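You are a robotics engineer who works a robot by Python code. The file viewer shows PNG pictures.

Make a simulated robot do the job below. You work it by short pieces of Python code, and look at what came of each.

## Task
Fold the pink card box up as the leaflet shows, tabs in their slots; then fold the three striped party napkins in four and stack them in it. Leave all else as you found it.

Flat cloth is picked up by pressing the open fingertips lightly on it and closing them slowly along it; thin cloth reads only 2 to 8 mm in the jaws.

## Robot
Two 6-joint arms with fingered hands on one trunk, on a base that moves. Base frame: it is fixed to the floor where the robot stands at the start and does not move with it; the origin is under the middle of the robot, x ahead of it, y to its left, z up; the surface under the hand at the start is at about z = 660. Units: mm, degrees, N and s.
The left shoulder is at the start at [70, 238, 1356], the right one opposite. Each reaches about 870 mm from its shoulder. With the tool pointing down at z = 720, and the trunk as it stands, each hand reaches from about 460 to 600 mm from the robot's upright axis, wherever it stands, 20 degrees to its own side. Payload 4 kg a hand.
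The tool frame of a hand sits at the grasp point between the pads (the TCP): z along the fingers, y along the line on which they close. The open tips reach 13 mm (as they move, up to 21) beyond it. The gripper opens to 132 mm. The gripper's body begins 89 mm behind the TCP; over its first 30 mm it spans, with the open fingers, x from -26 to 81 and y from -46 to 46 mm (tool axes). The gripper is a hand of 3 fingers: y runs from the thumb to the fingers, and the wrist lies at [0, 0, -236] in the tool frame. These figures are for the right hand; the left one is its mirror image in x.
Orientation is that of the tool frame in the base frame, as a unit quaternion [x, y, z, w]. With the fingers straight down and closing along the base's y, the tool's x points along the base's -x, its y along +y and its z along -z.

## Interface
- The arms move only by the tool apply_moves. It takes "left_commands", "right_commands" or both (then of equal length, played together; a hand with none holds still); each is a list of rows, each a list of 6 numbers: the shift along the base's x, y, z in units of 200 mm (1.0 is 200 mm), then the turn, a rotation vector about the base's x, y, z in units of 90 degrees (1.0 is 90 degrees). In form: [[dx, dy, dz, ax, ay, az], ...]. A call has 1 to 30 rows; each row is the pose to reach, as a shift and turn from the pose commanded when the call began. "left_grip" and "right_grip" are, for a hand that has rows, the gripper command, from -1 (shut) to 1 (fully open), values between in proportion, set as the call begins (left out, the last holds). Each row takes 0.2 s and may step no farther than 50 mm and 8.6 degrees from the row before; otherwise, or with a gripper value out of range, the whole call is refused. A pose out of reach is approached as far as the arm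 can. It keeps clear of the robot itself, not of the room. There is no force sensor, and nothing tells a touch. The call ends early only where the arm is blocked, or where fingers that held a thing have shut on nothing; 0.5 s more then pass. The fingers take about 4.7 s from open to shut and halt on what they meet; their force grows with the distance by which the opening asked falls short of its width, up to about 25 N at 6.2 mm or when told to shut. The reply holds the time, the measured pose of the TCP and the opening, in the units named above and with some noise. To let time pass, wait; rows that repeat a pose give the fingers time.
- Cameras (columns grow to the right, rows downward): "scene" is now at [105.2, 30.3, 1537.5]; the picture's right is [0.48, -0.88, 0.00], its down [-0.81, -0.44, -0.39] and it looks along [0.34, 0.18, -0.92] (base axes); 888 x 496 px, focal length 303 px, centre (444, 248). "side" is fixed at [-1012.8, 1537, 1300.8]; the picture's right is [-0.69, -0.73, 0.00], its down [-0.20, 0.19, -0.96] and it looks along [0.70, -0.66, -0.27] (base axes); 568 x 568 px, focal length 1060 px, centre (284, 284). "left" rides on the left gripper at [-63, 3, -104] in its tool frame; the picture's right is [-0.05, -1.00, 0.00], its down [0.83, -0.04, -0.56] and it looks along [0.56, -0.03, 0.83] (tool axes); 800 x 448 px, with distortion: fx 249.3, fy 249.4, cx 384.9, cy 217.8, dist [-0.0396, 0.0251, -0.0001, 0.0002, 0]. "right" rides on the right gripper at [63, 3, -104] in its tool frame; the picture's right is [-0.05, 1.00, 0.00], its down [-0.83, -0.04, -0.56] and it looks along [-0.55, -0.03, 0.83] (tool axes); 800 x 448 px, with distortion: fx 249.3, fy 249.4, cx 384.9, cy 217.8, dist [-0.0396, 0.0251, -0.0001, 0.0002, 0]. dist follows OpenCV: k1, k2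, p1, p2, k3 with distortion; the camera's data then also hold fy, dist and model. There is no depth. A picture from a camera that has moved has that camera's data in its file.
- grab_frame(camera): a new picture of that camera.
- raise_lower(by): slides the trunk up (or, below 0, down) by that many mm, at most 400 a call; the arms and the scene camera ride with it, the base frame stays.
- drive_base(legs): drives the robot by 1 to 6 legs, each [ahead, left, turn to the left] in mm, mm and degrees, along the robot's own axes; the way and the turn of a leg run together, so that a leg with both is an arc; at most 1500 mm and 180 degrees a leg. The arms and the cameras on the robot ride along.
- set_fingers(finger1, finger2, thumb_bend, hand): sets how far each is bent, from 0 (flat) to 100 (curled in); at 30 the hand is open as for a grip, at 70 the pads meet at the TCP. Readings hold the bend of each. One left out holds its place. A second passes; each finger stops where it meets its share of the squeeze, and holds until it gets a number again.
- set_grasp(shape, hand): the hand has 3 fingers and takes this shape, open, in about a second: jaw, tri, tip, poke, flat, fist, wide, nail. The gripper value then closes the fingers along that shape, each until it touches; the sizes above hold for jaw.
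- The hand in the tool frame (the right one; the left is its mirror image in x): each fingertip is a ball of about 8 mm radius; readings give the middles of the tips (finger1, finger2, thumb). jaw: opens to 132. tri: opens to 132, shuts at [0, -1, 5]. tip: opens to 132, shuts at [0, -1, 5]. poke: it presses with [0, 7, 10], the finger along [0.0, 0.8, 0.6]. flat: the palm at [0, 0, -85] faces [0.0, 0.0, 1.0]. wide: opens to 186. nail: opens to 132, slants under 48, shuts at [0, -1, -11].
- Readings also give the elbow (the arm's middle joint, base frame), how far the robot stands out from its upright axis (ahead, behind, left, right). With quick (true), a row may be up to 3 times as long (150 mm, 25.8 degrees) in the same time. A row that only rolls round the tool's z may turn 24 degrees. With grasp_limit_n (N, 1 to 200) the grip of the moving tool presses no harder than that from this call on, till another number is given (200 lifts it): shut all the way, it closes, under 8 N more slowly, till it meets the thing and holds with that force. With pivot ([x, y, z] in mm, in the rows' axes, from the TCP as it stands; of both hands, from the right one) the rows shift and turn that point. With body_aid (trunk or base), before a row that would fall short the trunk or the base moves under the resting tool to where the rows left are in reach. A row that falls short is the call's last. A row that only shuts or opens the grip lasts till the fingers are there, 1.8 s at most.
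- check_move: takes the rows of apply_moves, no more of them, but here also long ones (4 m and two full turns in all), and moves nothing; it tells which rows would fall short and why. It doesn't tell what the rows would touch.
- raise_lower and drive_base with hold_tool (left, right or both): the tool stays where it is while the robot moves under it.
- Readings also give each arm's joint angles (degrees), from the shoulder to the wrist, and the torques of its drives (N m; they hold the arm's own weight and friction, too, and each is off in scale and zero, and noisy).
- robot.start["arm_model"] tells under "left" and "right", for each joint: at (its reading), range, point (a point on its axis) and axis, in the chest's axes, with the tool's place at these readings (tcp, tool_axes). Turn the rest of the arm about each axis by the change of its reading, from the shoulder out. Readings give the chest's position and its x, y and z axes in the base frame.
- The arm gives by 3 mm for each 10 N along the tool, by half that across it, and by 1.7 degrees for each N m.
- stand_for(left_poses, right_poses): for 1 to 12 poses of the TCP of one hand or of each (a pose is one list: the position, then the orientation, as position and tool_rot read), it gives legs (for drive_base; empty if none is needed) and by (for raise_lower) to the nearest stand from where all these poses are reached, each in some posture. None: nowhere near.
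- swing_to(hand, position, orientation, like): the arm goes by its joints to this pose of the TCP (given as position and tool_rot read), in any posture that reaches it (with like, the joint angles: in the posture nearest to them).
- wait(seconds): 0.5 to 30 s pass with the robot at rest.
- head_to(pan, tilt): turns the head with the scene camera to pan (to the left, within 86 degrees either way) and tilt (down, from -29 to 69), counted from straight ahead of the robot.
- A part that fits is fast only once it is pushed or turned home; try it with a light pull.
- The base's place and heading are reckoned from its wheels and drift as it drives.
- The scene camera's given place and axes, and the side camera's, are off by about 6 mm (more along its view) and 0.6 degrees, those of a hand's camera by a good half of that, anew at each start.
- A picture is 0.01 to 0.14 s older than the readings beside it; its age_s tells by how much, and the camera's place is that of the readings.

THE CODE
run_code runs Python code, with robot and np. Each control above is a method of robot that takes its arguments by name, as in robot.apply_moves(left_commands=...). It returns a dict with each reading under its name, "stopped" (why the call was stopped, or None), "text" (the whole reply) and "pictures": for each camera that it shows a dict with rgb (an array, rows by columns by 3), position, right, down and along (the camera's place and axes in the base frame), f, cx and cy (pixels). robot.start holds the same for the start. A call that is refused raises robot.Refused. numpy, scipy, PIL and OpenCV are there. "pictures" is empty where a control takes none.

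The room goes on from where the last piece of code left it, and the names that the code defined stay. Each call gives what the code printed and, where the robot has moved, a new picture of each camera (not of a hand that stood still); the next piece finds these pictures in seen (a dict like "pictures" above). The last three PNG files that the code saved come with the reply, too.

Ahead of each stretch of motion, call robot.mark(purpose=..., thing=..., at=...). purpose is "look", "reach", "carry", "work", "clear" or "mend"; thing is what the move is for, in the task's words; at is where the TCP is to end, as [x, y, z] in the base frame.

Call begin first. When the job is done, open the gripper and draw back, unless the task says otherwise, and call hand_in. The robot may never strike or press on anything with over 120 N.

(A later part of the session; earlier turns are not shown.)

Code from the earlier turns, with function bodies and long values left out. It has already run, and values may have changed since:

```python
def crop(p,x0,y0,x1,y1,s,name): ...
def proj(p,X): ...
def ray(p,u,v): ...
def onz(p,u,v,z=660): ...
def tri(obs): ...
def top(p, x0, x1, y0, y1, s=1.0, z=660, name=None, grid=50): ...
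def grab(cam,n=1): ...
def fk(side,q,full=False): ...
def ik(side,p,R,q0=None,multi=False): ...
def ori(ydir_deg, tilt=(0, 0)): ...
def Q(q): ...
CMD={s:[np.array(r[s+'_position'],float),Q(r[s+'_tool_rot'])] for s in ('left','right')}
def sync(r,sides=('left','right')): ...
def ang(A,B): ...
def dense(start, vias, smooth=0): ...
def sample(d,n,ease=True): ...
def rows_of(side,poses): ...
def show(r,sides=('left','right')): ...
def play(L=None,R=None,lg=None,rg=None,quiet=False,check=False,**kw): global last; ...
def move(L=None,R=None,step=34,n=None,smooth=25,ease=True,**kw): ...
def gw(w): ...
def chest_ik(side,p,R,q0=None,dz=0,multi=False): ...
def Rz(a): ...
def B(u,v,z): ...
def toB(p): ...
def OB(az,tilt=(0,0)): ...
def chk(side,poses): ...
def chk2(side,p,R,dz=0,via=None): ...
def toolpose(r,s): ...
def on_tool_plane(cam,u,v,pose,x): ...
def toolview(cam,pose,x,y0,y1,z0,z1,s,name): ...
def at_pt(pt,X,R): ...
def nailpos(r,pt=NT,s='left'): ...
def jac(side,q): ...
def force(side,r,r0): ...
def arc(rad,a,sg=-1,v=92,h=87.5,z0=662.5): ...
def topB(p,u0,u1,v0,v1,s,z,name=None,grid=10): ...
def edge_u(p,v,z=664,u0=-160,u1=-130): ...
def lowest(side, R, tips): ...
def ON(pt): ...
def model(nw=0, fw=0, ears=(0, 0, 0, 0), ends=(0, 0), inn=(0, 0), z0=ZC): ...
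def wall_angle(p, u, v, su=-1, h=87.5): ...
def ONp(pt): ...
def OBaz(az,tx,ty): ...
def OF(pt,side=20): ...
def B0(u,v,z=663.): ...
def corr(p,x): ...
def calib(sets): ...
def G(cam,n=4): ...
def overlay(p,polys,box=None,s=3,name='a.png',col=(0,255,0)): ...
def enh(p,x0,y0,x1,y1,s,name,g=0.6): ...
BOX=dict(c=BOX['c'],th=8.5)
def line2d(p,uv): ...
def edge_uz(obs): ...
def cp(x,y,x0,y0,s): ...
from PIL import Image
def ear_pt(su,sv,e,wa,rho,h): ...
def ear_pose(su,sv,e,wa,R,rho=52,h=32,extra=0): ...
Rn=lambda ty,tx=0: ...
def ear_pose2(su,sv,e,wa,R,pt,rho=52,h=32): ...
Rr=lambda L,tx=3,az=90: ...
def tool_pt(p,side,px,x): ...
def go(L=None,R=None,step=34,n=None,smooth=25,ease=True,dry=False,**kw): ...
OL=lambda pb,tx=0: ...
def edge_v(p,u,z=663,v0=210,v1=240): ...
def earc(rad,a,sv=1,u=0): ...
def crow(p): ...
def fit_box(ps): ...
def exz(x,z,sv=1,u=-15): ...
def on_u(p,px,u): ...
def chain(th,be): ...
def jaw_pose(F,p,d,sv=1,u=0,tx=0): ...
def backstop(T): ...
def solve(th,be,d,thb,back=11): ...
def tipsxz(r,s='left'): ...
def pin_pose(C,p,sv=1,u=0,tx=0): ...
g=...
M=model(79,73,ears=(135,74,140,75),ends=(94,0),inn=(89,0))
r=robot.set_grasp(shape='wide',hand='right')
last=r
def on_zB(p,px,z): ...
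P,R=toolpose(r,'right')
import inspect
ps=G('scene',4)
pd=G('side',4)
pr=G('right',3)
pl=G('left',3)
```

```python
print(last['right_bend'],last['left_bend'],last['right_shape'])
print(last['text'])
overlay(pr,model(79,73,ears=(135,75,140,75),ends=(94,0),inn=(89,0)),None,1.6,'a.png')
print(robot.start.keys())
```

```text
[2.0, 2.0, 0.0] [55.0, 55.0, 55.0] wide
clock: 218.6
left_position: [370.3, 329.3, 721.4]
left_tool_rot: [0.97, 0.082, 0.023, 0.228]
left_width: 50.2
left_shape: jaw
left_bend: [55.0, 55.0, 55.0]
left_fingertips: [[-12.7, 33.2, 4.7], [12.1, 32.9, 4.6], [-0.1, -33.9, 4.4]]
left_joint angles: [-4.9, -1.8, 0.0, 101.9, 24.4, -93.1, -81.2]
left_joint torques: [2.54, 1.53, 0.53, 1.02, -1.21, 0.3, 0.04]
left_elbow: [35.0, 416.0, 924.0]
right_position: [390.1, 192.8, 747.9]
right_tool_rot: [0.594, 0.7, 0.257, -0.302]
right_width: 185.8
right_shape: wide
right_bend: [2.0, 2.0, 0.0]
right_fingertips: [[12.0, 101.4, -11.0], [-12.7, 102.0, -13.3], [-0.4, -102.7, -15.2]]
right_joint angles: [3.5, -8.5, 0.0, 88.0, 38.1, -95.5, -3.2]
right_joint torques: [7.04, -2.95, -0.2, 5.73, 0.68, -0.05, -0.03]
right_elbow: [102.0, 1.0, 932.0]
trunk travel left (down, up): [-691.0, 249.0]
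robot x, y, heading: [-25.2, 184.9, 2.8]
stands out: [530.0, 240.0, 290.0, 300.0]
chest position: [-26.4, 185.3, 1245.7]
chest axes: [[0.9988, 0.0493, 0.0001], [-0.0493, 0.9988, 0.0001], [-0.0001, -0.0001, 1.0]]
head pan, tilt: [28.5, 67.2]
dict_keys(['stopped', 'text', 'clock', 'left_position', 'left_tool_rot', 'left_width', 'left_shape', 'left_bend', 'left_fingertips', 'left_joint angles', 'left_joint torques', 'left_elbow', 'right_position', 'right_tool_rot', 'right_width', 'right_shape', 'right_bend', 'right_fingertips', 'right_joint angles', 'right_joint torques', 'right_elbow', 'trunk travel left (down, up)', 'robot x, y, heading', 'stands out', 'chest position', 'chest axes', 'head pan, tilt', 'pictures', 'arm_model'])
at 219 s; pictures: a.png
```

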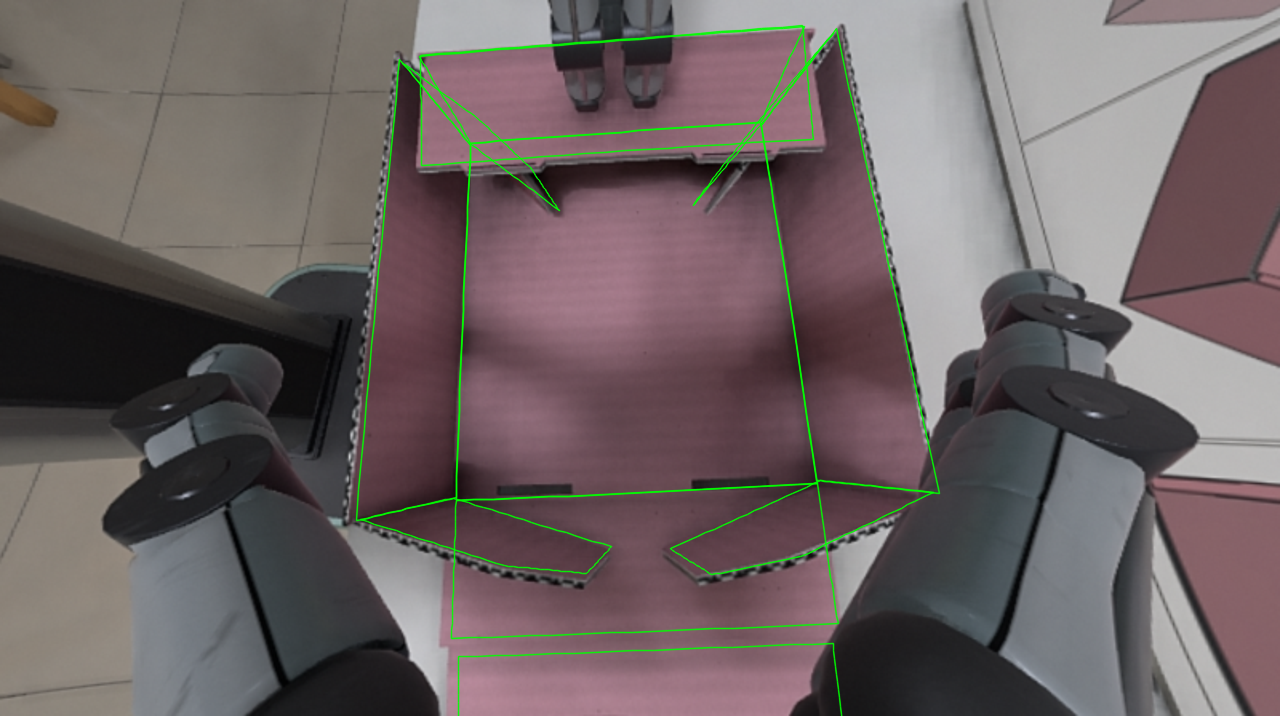

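```python
from scipy.spatial.transform import Rotation as Rot
def RWt(tx,lean=47): return Rz(BOX['th'])@Rot.from_euler('y',tx,degrees=True).as_matrix()@Rot.from_euler('x',lean,degrees=True).as_matrix()@np.diag([-1,1,-1.])@Rot.from_euler('z',180,degrees=True).as_matrix()@Rot.from_euler('z',0,degrees=True).as_matrix()
R0=np.array([[0,1,0],[1,0,0],[0,0,-1.]])  # tool x=+v, y=+u, z=down
def RWt(tx,lean=47): return Rz(BOX['th'])@Rot.from_euler('y',tx,degrees=True).as_matrix()@Rot.from_euler('x',lean,degrees=True).as_matrix()@R0
print(ang(RWt(0),CMD['right'][1]))
F2=np.array([-12.7,102,-13.3]); TH=np.array([-0.4,-102.7,-15.2])
wp=[at_pt(F2,B(112,-62,735),RWt(1)),at_pt(F2,B(112,-62,723.5),RWt(1.5)),at_pt(F2,B(103,-62,724.5),RWt(1.5)),at_pt(F2,B(95.5,-62,725),RWt(1.5))]
for p,R in wp: print(toB(p).round(1),toB(p+R@TH).round(1))
Lw=[jaw_pose((36,63.5),25,67)]
print(toB(CMD['left'][0]),toB(Lw[0][0]))
go(L=Lw,R=wp,n=10,smooth=4,dry=True)
```

```text
0.6999999999999894
[ 10.  -43.6 737. ] [-92.5 -55.  748.9]
[ 10.  -43.6 726.4] [-92.4 -55.  739.1]
[  1.  -43.6 727.4] [-101.4  -55.   740.1]
[ -6.5 -43.6 727.9] [-108.9  -55.   740.6]
[ -0.86671321  92.2561701  715.42067327] [6.93778198e-16 9.87630930e+01 7.15920673e+02]
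in reach, 10 rows
at 219 s; pictures: scene, side
```

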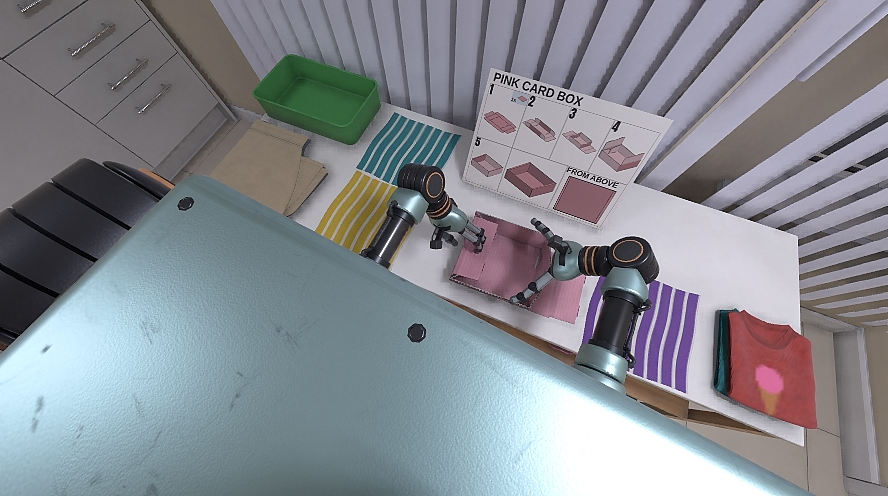

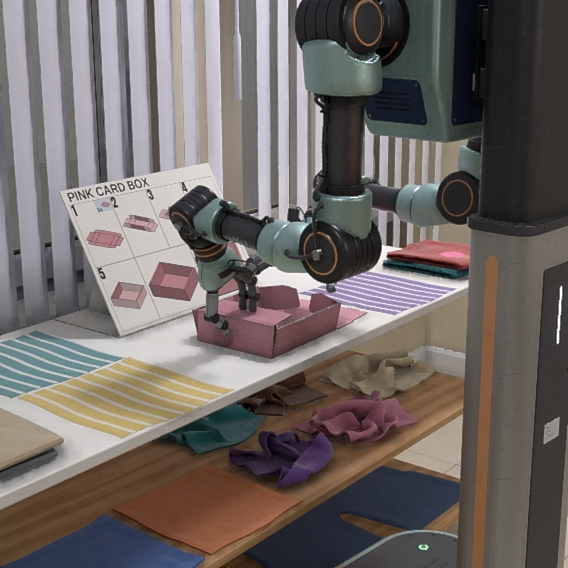

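```python
r0=last
robot.mark(purpose='mend',thing='pink card box long walls (hold upright)',at=wp[-1][0].tolist())
r=go(L=Lw,R=wp,n=10,smooth=4)
print('F L',Rz(-BOX['th'])@force('left',r,r0),'F R',Rz(-BOX['th'])@force('right',r,r0),tipsxz(r))
pr=G('right',3)
overlay(pr,model(79,90,ears=(135,75,140,75),ends=(90,0),inn=(89,0)),None,1.6,'a.png')
pd=G('side',4); crop(pd,120,230,420,400,4,'b.png')
```

```text
left [370.0, 334.1, 719.8] err [ 2.  -1.9  3.9] 1.3deg w 49.7 q [-5.0, -1.0, 0.0, 101.9, 25.0, -92.8, -80.8] tq [4.45, 2.49, 0.46, 2.09, -1.31, 0.38, 0.04] tips [[-12.7, 33.2, 4.7], [12.1, 32.9, 4.6], [-0.1, -33.9, 4.4]]
right [386.6, 194.9, 727.8] err [ 0.   0.2 -0.1] 0.6deg w 185.8 q [4.0, -8.4, 0.0, 83.7, 38.1, -93.5, -5.1] tq [6.37, -2.88, 0.06, 5.61, 0.67, -0.11, -0.04] tips [[12.0, 101.4, -11.0], [-11.6, 103.0, -13.0], [-0.4, -102.7, -15.2]]
chest [-25.8, 184.9, 1245.7] t 221.1
F L [-1.71827095 -2.23328121 -3.1       ] F R [ 0.90358953 -0.05937974  0.2       ] [[37.8, 67.7, -11.1], [37.5, 67.8, 13.7], [-22.5, 38.4, 1.7]]
at 221 s; pictures: scene, right, left, side, a.png, b.png
```

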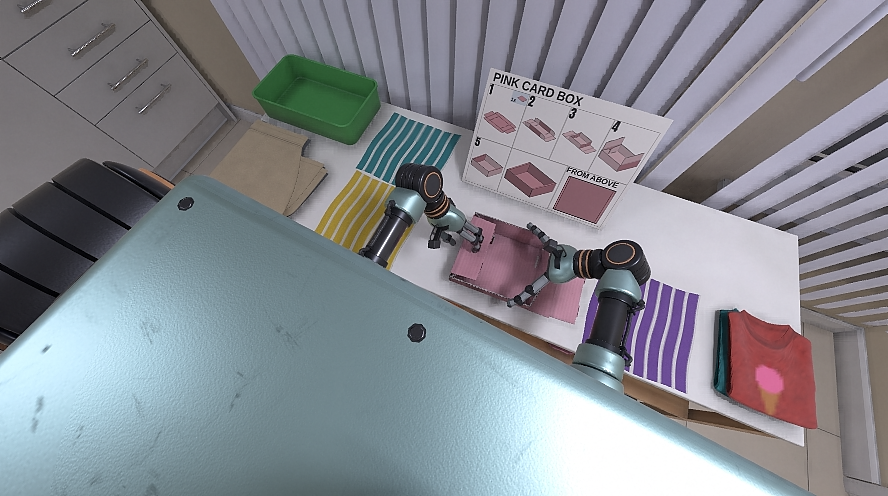

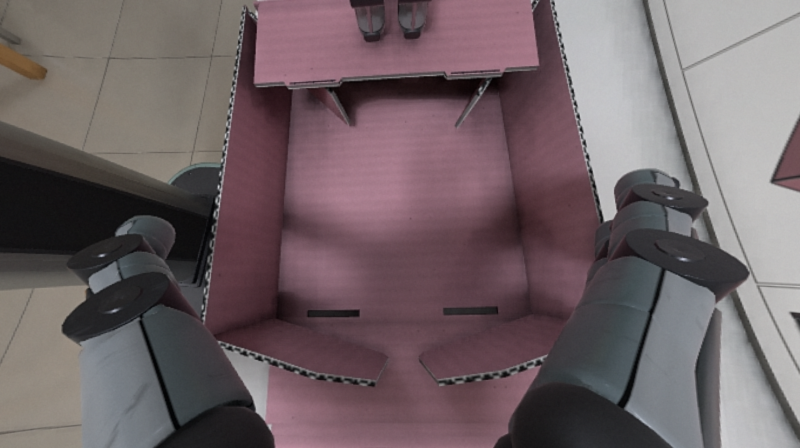

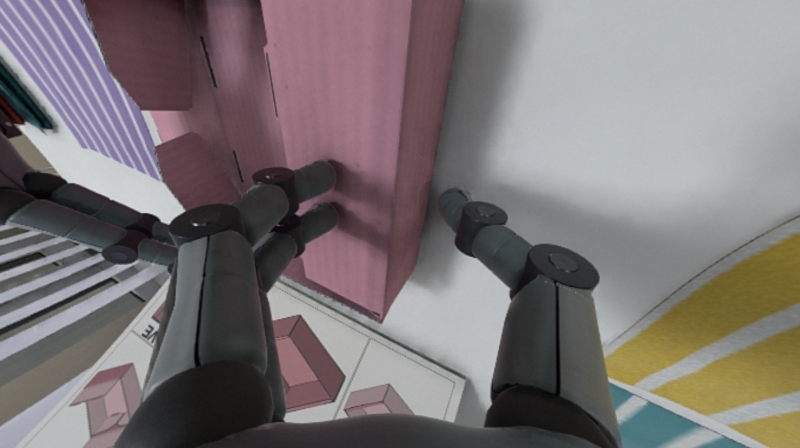

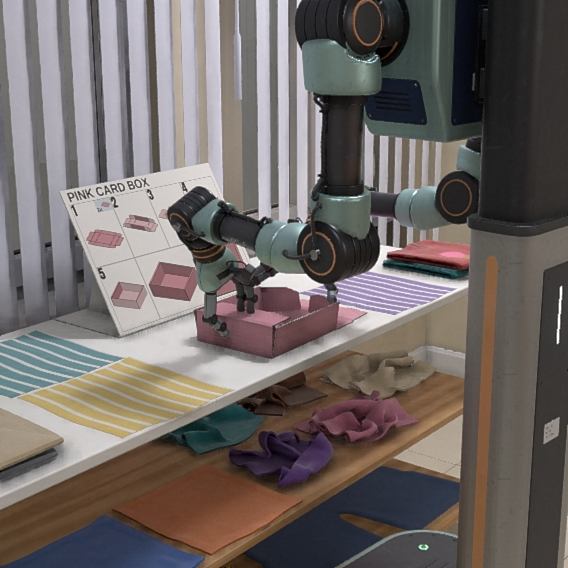

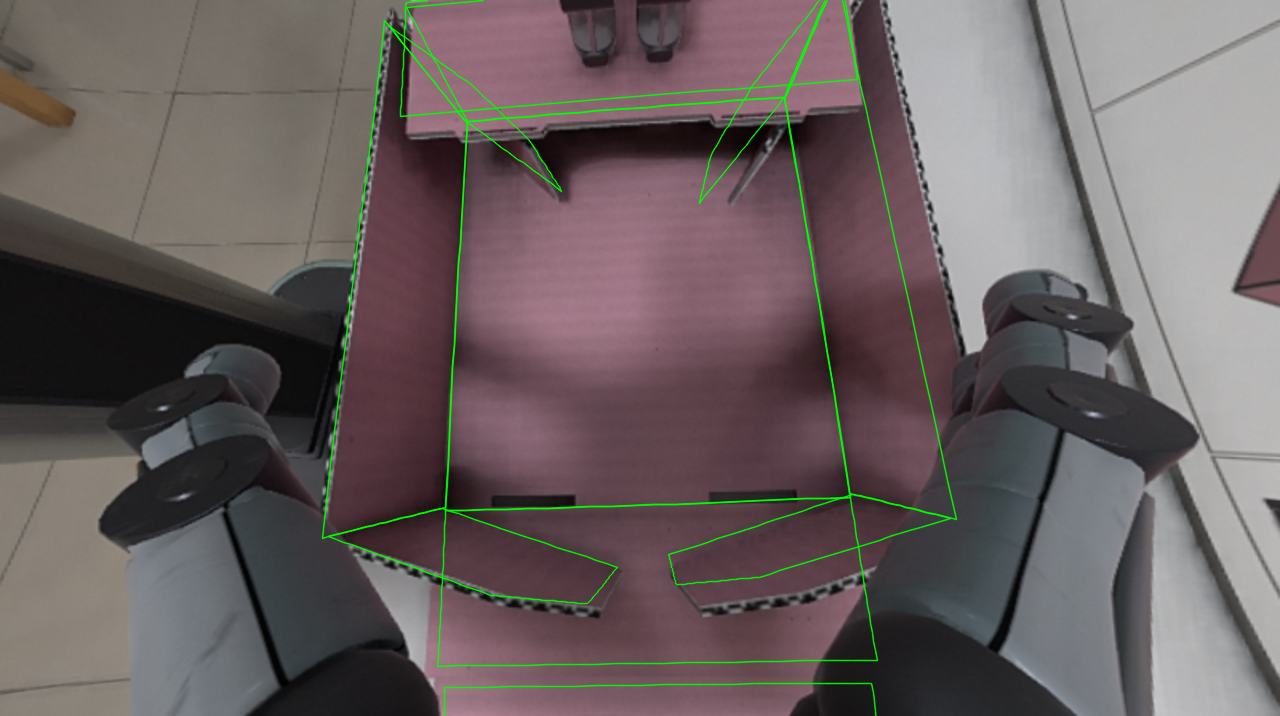

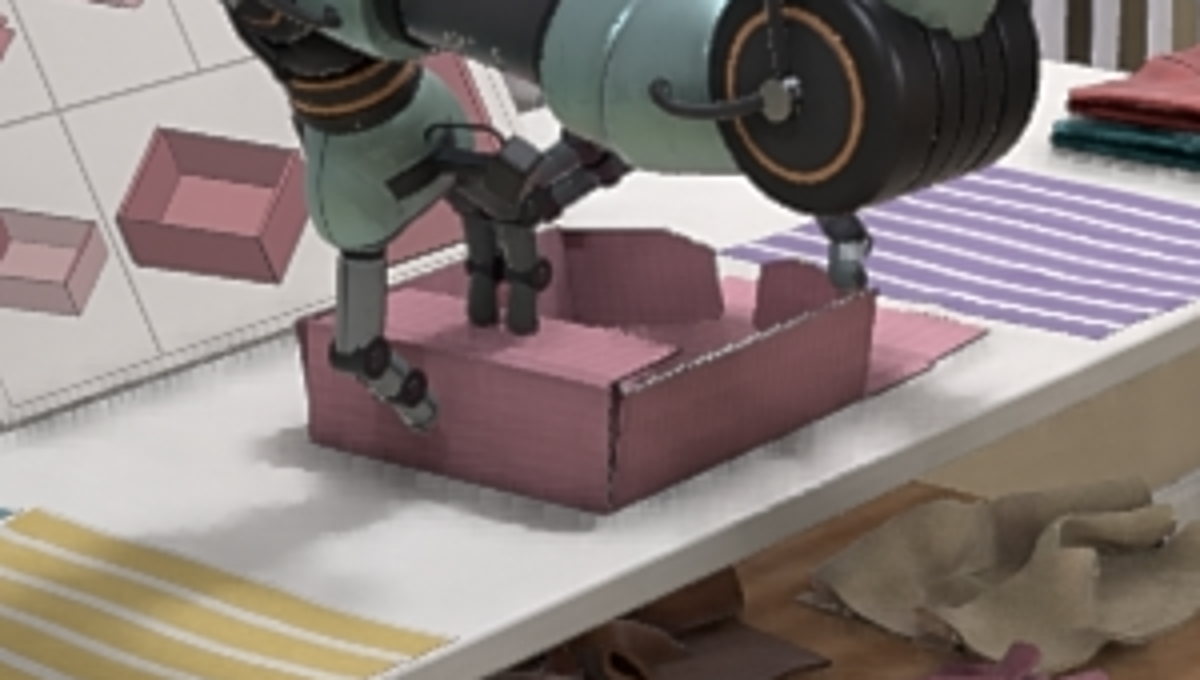

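```python
im=topB(pr,-130,130,-140,140,4,720,'a.png')
im=topB(pr,-130,130,-140,140,4,663,'b.png')
P,R=toolpose(r,'right'); print([toB(P+R@t).round(1) for t in r['right_fingertips']])
```

```text
[array([ 95.2, -43.8, 742.3]), array([ 96.5, -61.4, 726.5]), array([-109. ,  -54.2,  739.7])]
at 221 s; pictures: a.png, b.png
```

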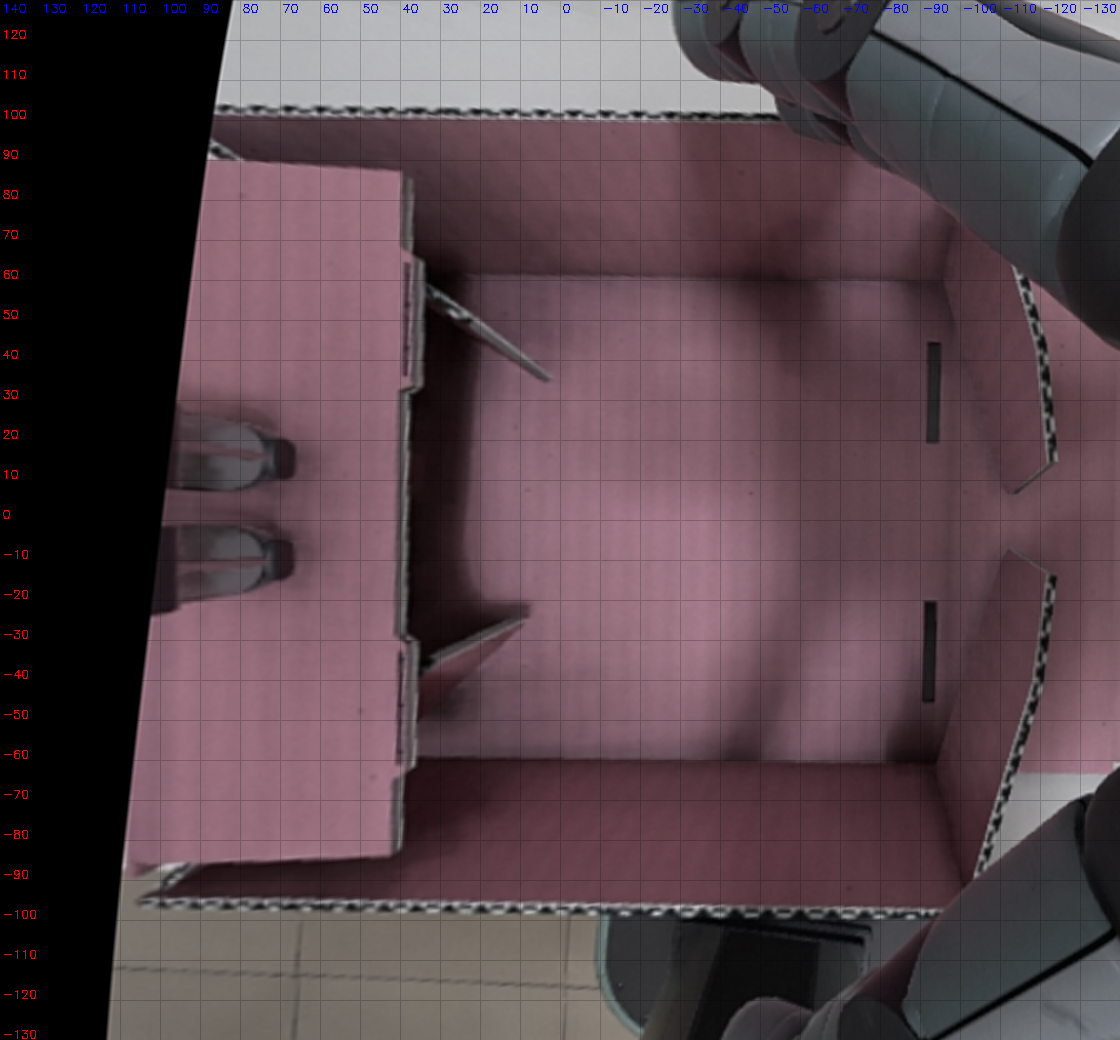

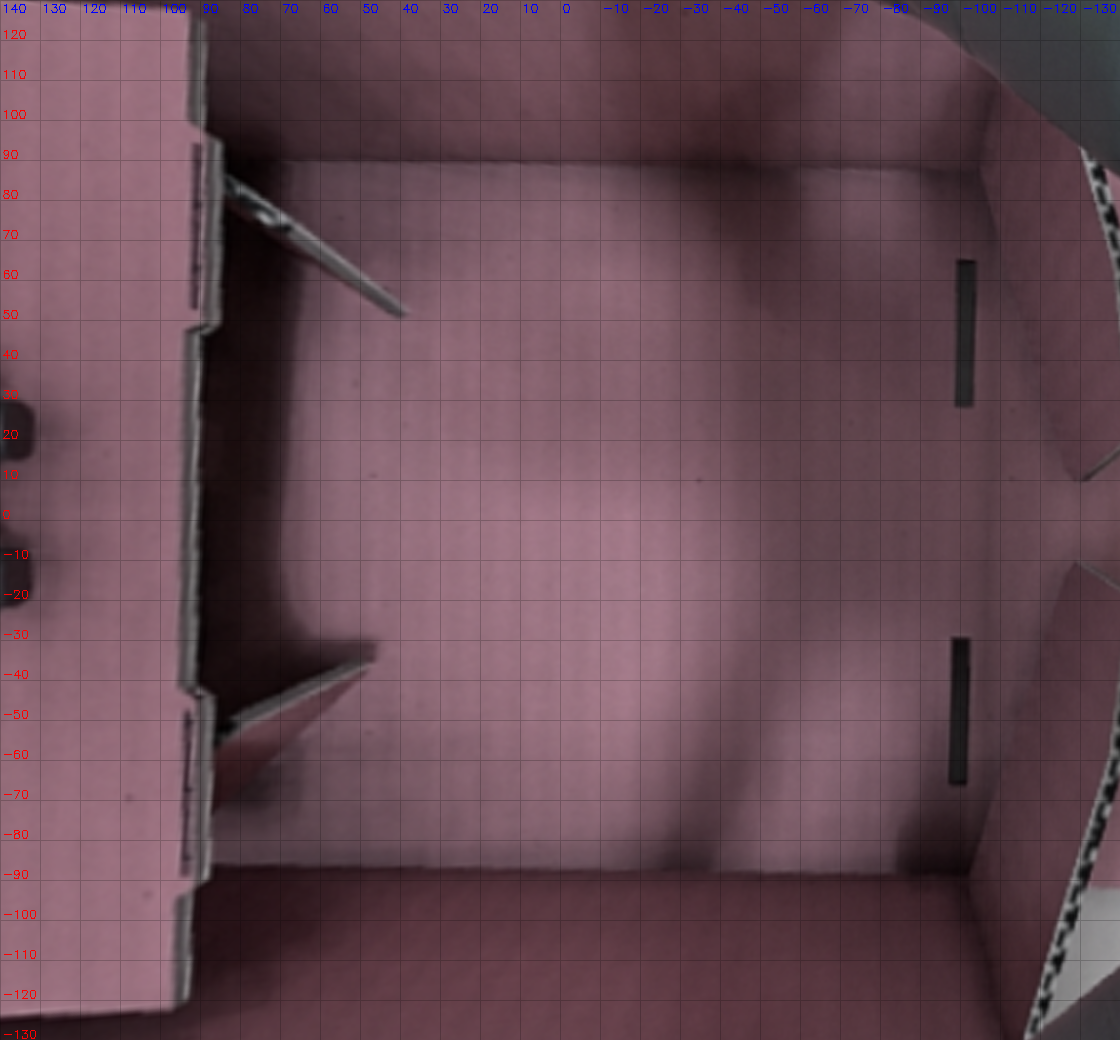

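```python
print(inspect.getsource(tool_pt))
P,R=toolpose(r,'right')
def onx(p,uv,x0):
    d=ray(p,uv); o=R.T@(p['position']-P); d=R.T@d; t=(x0-o[0])/d[0]; return (o+t*d).round(1)
for uv in [(103,251),(102,303)]: print('thumb',[onx(pr,uv,x) for x in (9,11)])
for uv in [(668,196),(684,252)]: print('f1',[onx(pr,uv,x) for x in (21,23)])
print(proj(pr,np.array([P+R@t for t in r['right_fingertips']])))
crop(pr,0,150,300,448,3.5,'a.png'); crop(pr,500,150,800,448,3.5,'b.png')
```

```text
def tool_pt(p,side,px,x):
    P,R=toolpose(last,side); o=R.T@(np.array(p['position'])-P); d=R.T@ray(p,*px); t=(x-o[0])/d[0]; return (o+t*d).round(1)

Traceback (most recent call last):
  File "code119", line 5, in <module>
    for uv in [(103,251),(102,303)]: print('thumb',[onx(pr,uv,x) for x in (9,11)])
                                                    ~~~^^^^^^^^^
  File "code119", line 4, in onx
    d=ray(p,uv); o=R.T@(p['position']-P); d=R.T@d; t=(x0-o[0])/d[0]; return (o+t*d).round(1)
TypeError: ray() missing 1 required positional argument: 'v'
at 221 s; pictures: none, as the robot has not moved
```

```python
for uv in [(103,251),(102,303)]: print('thumb',[tool_pt(pr,'right',uv,x) for x in (9,11)])
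for uv in [(668,196),(684,252)]: print('f1',[tool_pt(pr,'right',uv,x) for x in (21,23)])
print(proj(pr,np.array([P+R@t for t in r['right_fingertips']])))
crop(pr,0,150,300,448,3.5,'a.png'); crop(pr,500,150,800,448,3.5,'b.png')
```

```text
thumb [array([  9. , -99.6, -36.5]), array([ 11. , -95.7, -39. ])]
thumb [array([  9. , -77.1, -59.3]), array([ 11. , -74.1, -61. ])]
f1 [array([ 21. ,  90.6, -35.1]), array([ 23. ,  86.4, -38.4])]
f1 [array([ 21. ,  70.9, -60.1]), array([ 23. ,  67.7, -62.2])]
[[625.18096584 186.05785937]
 [606.98199571 234.0202915 ]
 [157.04155274 235.44521326]]
at 221 s; pictures: a.png, b.png
```

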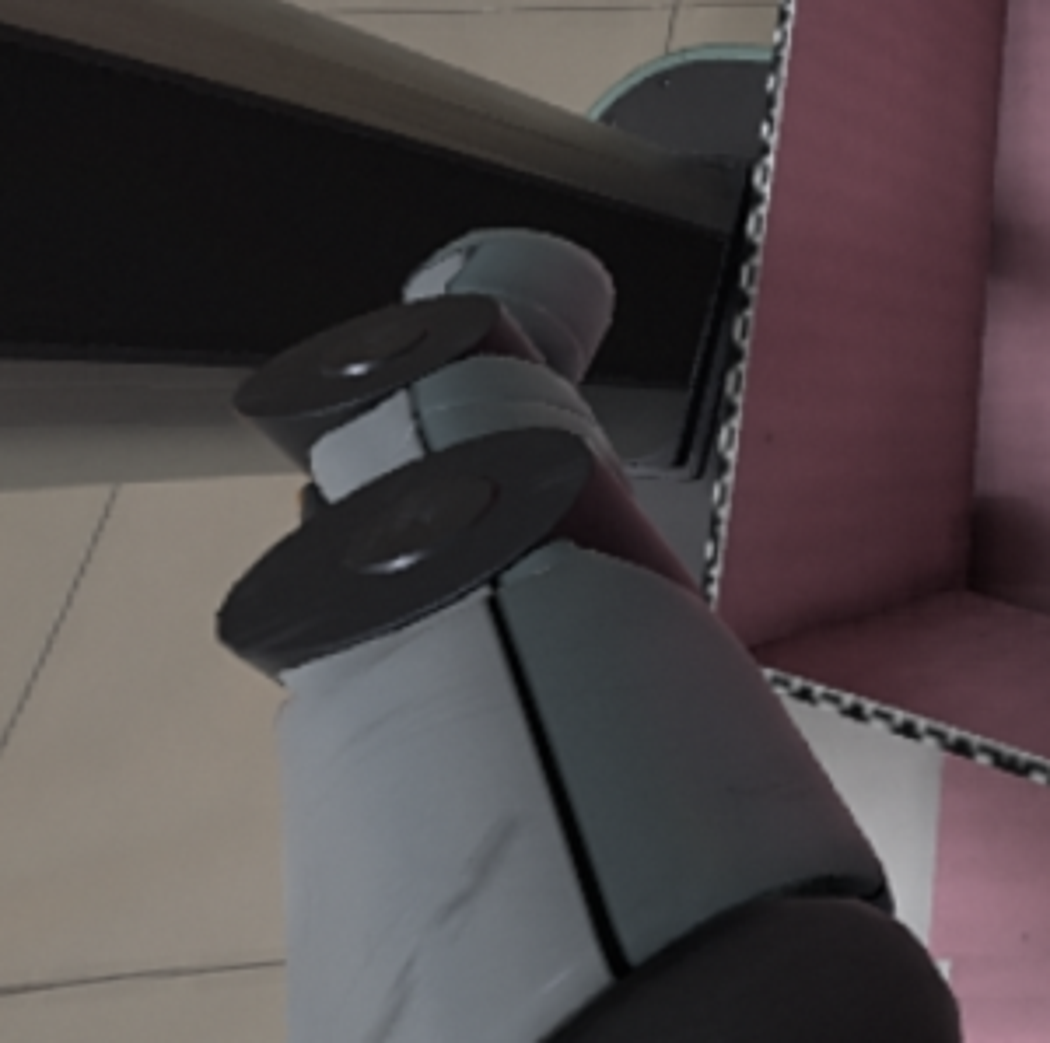

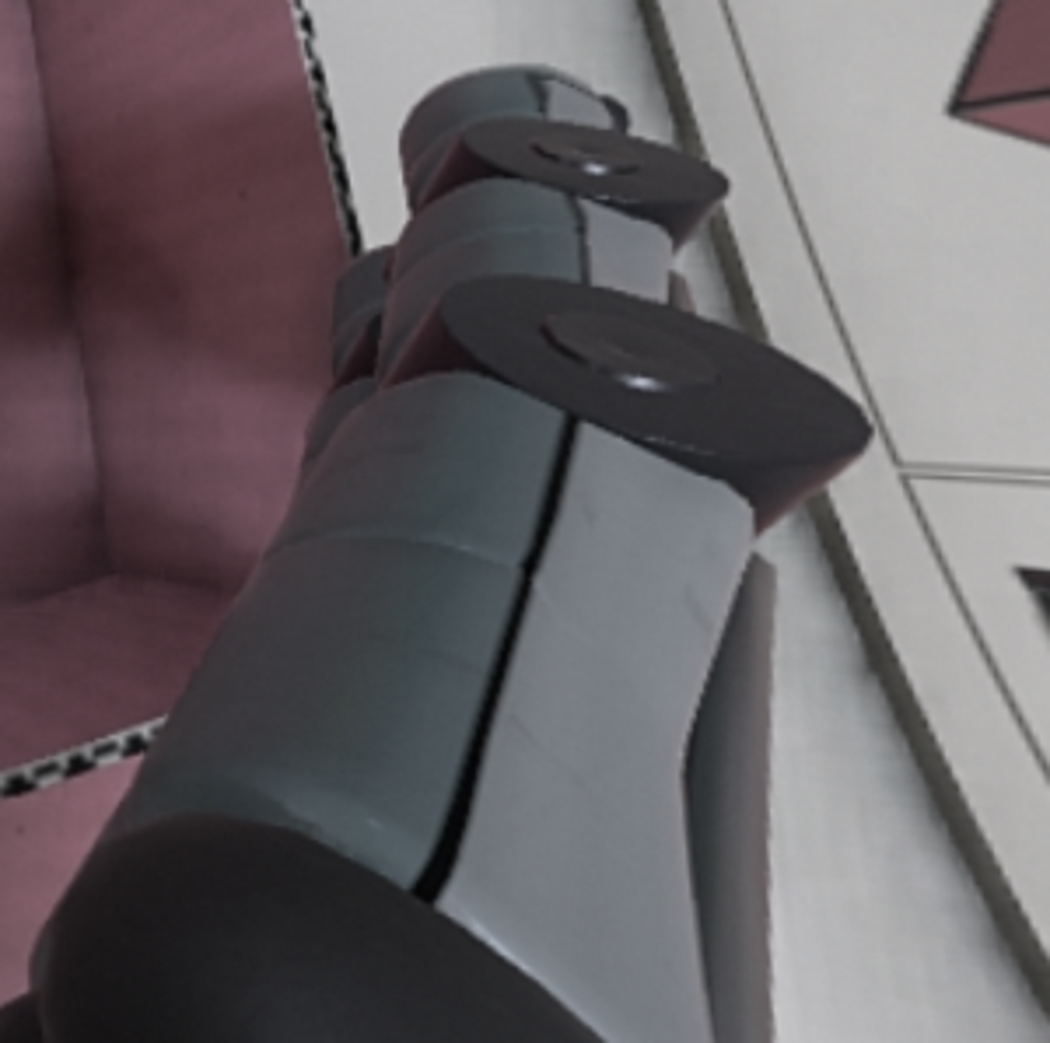

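```python
BOX['c']=B(1,0,0)[:2]; BOX['th']=9.3
wp=[at_pt(TH,B(-110.5,-55,728),RWt(-3)),at_pt(TH,B(-110,-55,717.5),RWt(-6.5)),at_pt(TH,B(-96.5,-55,717.5),RWt(-6.5)),at_pt(TH,B(-96.5,-55,717.5),RWt(-4.8)),at_pt(TH,B(-98,-55,717.5),RWt(-2.8))]
for p,R in wp: print(toB(p).round(1),toB(p+R@F2).round(1))
r0=last
robot.mark(purpose='mend',thing='pink card box long walls (hold upright)',at=wp[-1][0].tolist())
r=go(R=wp,n=12,smooth=4)
show(r,['left'])
print('F L',Rz(-BOX['th'])@force('left',r,r0),'F R',Rz(-BOX['th'])@force('right',r,r0),tipsxz(r))
pr=G('right',3)
im=topB(pr,-130,130,-140,140,4,720,'a.png')
pd=G('side',4); crop(pd,120,230,420,400,4,'b.png')
P,R=toolpose(r,'right'); print([toB(P+R@t).round(1) for t in r['right_fingertips']])
```

```text
[ -7.4 -43.6 723.3] [ 94.5 -62.  728.4]
[ -6.8 -43.6 719.1] [ 94.5 -62.  730.4]
[  6.7 -43.6 719.1] [108.  -62.  730.4]
[  6.7 -43.6 716.1] [108.3 -62.  724.4]
[  5.1 -43.6 712.5] [107.  -62.  717.2]
right [398.4, 196.9, 712.0] err [ 0.1  0.1 -0.5] 0.2deg w 186.0 q [4.4, -8.0, 0.0, 80.4, 38.7, -88.2, -9.3] tq [7.54, -3.12, 0.06, 5.51, 0.43, 0.23, -0.02] tips [[12.0, 101.4, -11.0], [-12.1, 102.0, -13.0], [0.5, -102.6, -16.3]]
chest [-25.6, 185.3, 1245.7] t 224.1
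left [369.8, 335.5, 718.7] err [ 1.8 -0.5  2.8] 0.9deg w 48.9 q [-5.0, -1.0, 0.0, 101.8, 24.7, -92.9, -80.7] tq [5.58, 1.24, 0.44, 2.38, -0.59, 0.32, 0.0] tips [[-12.2, 32.0, 4.1], [11.6, 33.1, 5.8], [-0.1, -33.9, 4.4]]
chest [-25.6, 185.3, 1245.7] t 224.1
F L [-0.59900655  2.53005754 -1.1       ] F R [-2.84227464 -0.64921097  1.5       ] [[35.3, 66.4, -12.4], [36.7, 65.5, 11.4], [-24.0, 37.4, -1.1]]
[array([105.7, -43.4, 733.2]), array([107. , -61.3, 717. ]), array([-97.9, -54.9, 718.6])]
at 224 s; pictures: scene, right, side, a.png, b.png
```

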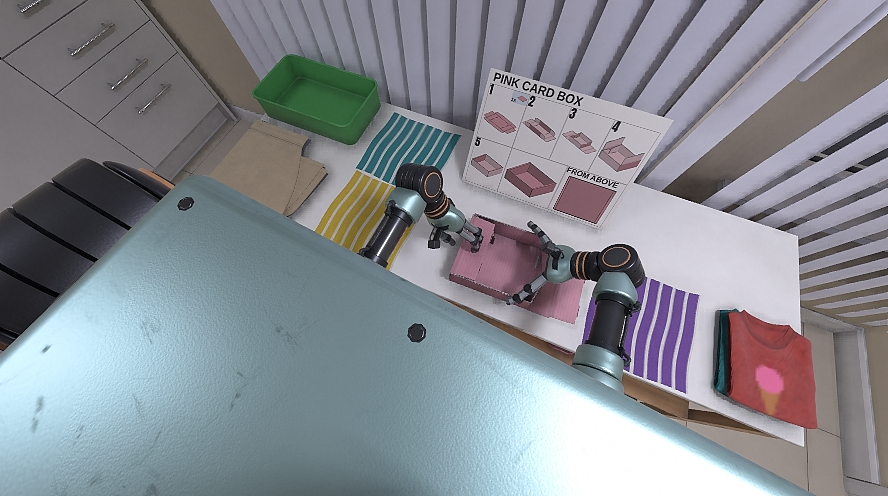

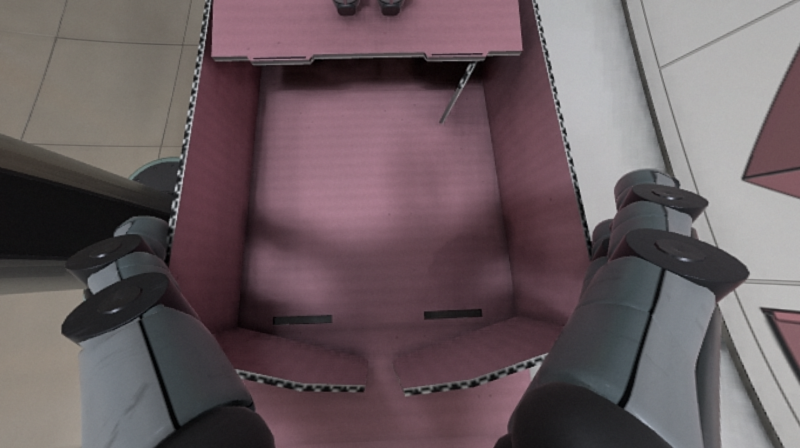

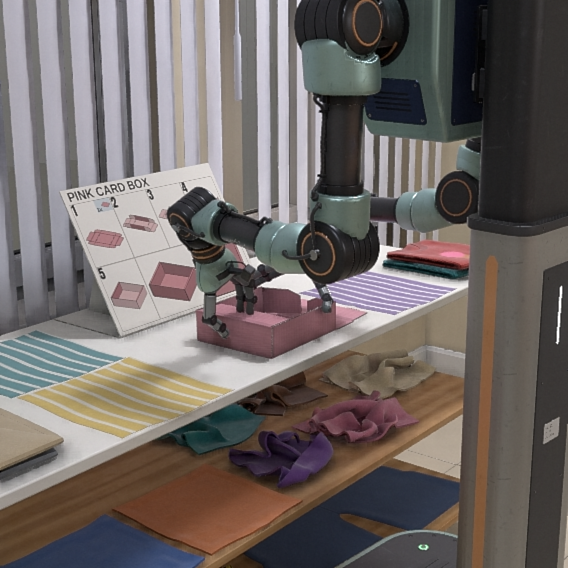

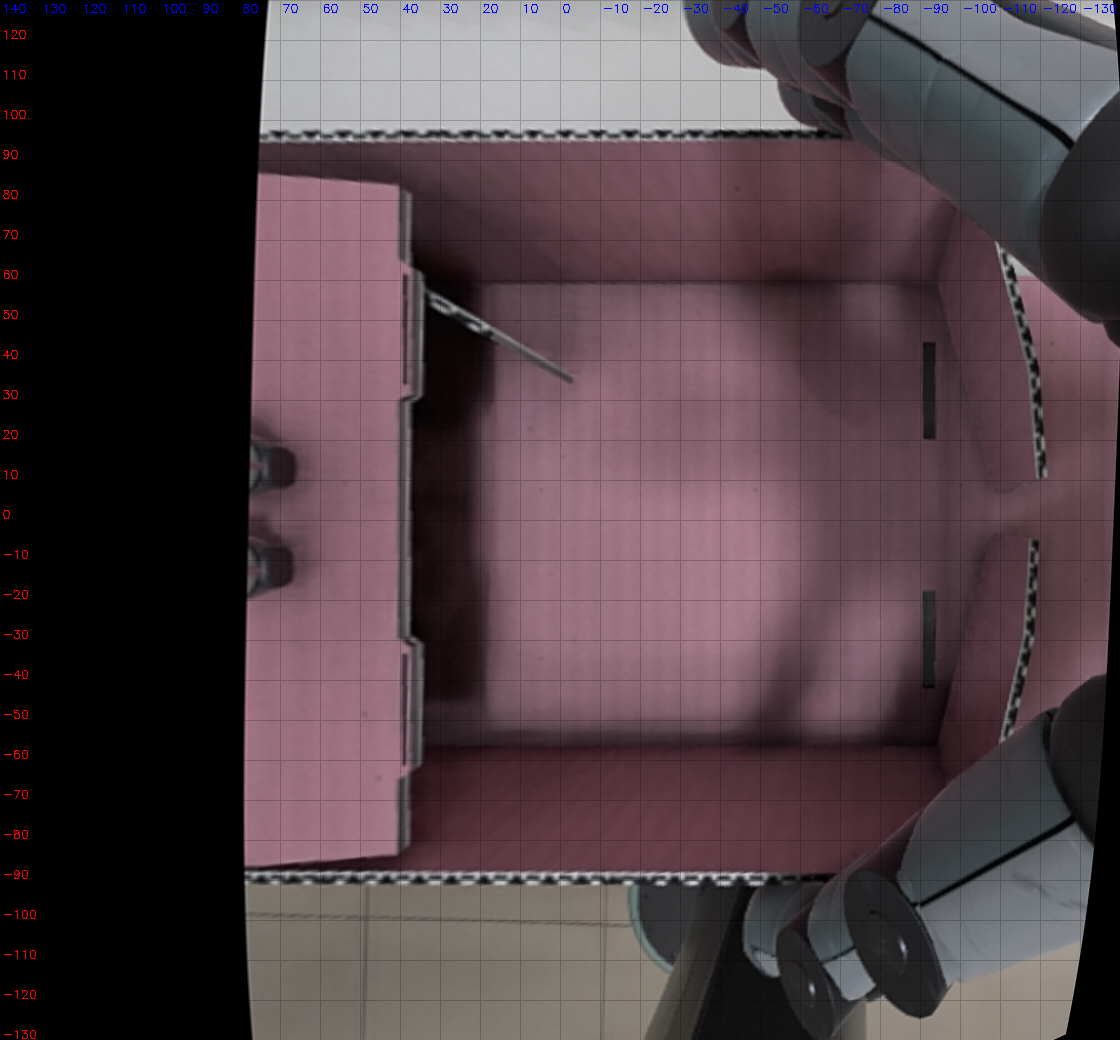

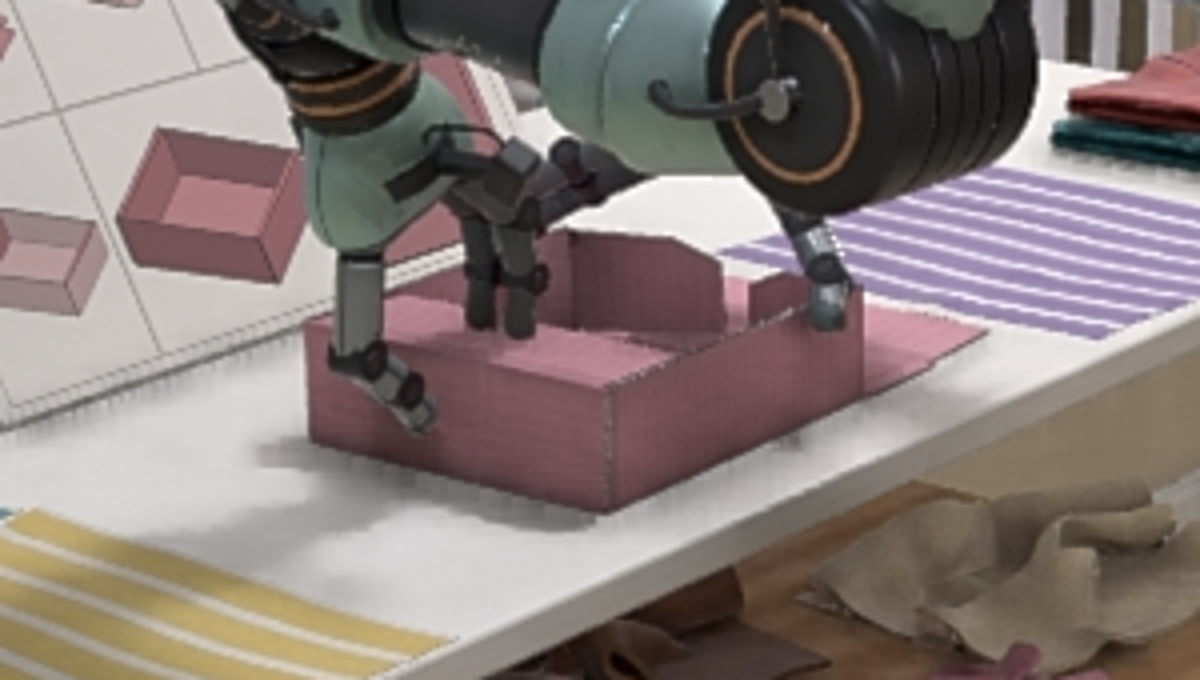

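```python
r0=last
p,R=CMD['right']; pR=p+Rz(BOX['th'])@np.array([-3.0,0,1.0])
Lw=[jaw_pose((35,72),25,67)]
robot.mark(purpose='mend',thing='pink card box long walls and left ears',at=Lw[-1][0].tolist())
r=go(L=Lw,R=[(pR,R)],n=5,smooth=4,rg=0.89,grasp_limit_n=8)
print('F L',Rz(-BOX['th'])@force('left',r,r0),'F R',Rz(-BOX['th'])@force('right',r,r0),tipsxz(r),r['right_bend'])
pr=G('right',3)
im=topB(pr,-130,130,-140,140,4,720,'a.png')
pd=G('side',4); crop(pd,120,230,420,400,4,'b.png')
P,R=toolpose(r,'right'); print([toB(P+R@t).round(1) for t in r['right_fingertips']])
```

```text
left [370.3, 337.8, 724.1] err [ 0.1  0.4 -0.3] 0.5deg w 49.7 q [-4.7, -1.1, 0.0, 102.7, 24.0, -94.5, -80.6] tq [5.97, -0.85, 0.41, 3.96, 0.25, -0.08, -0.02] tips [[-12.5, 33.2, 5.0], [11.6, 33.1, 5.8], [-0.1, -33.9, 4.4]]
right [396.3, 196.6, 713.8] err [0.9 0.3 0.3] 0.3deg w 175.0 q [3.8, -8.2, 0.0, 81.6, 38.5, -88.7, -9.1] tq [5.12, -3.09, 0.01, 5.08, 0.21, -0.21, -0.03] tips [[12.0, 93.4, -7.2], [-12.2, 94.9, -7.9], [-0.2, -96.7, -10.8]]
chest [-24.4, 185.6, 1245.6] t 226.3
F L [ 3.19952632  2.21201974 -5.9       ] F R [ 3.58500134 -0.38440261  0.3       ] [[34.7, 71.2, -12.0], [34.7, 70.4, 12.1], [-26.4, 43.2, -0.1]] [12.0, 10.0, 0.0]
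[array([ 95.6, -40.3, 732.2]), array([ 98. , -57.4, 715.1]), array([-93.9, -51.5, 716.2])]
at 226 s; pictures: scene, right, left, side, a.png, b.png
```

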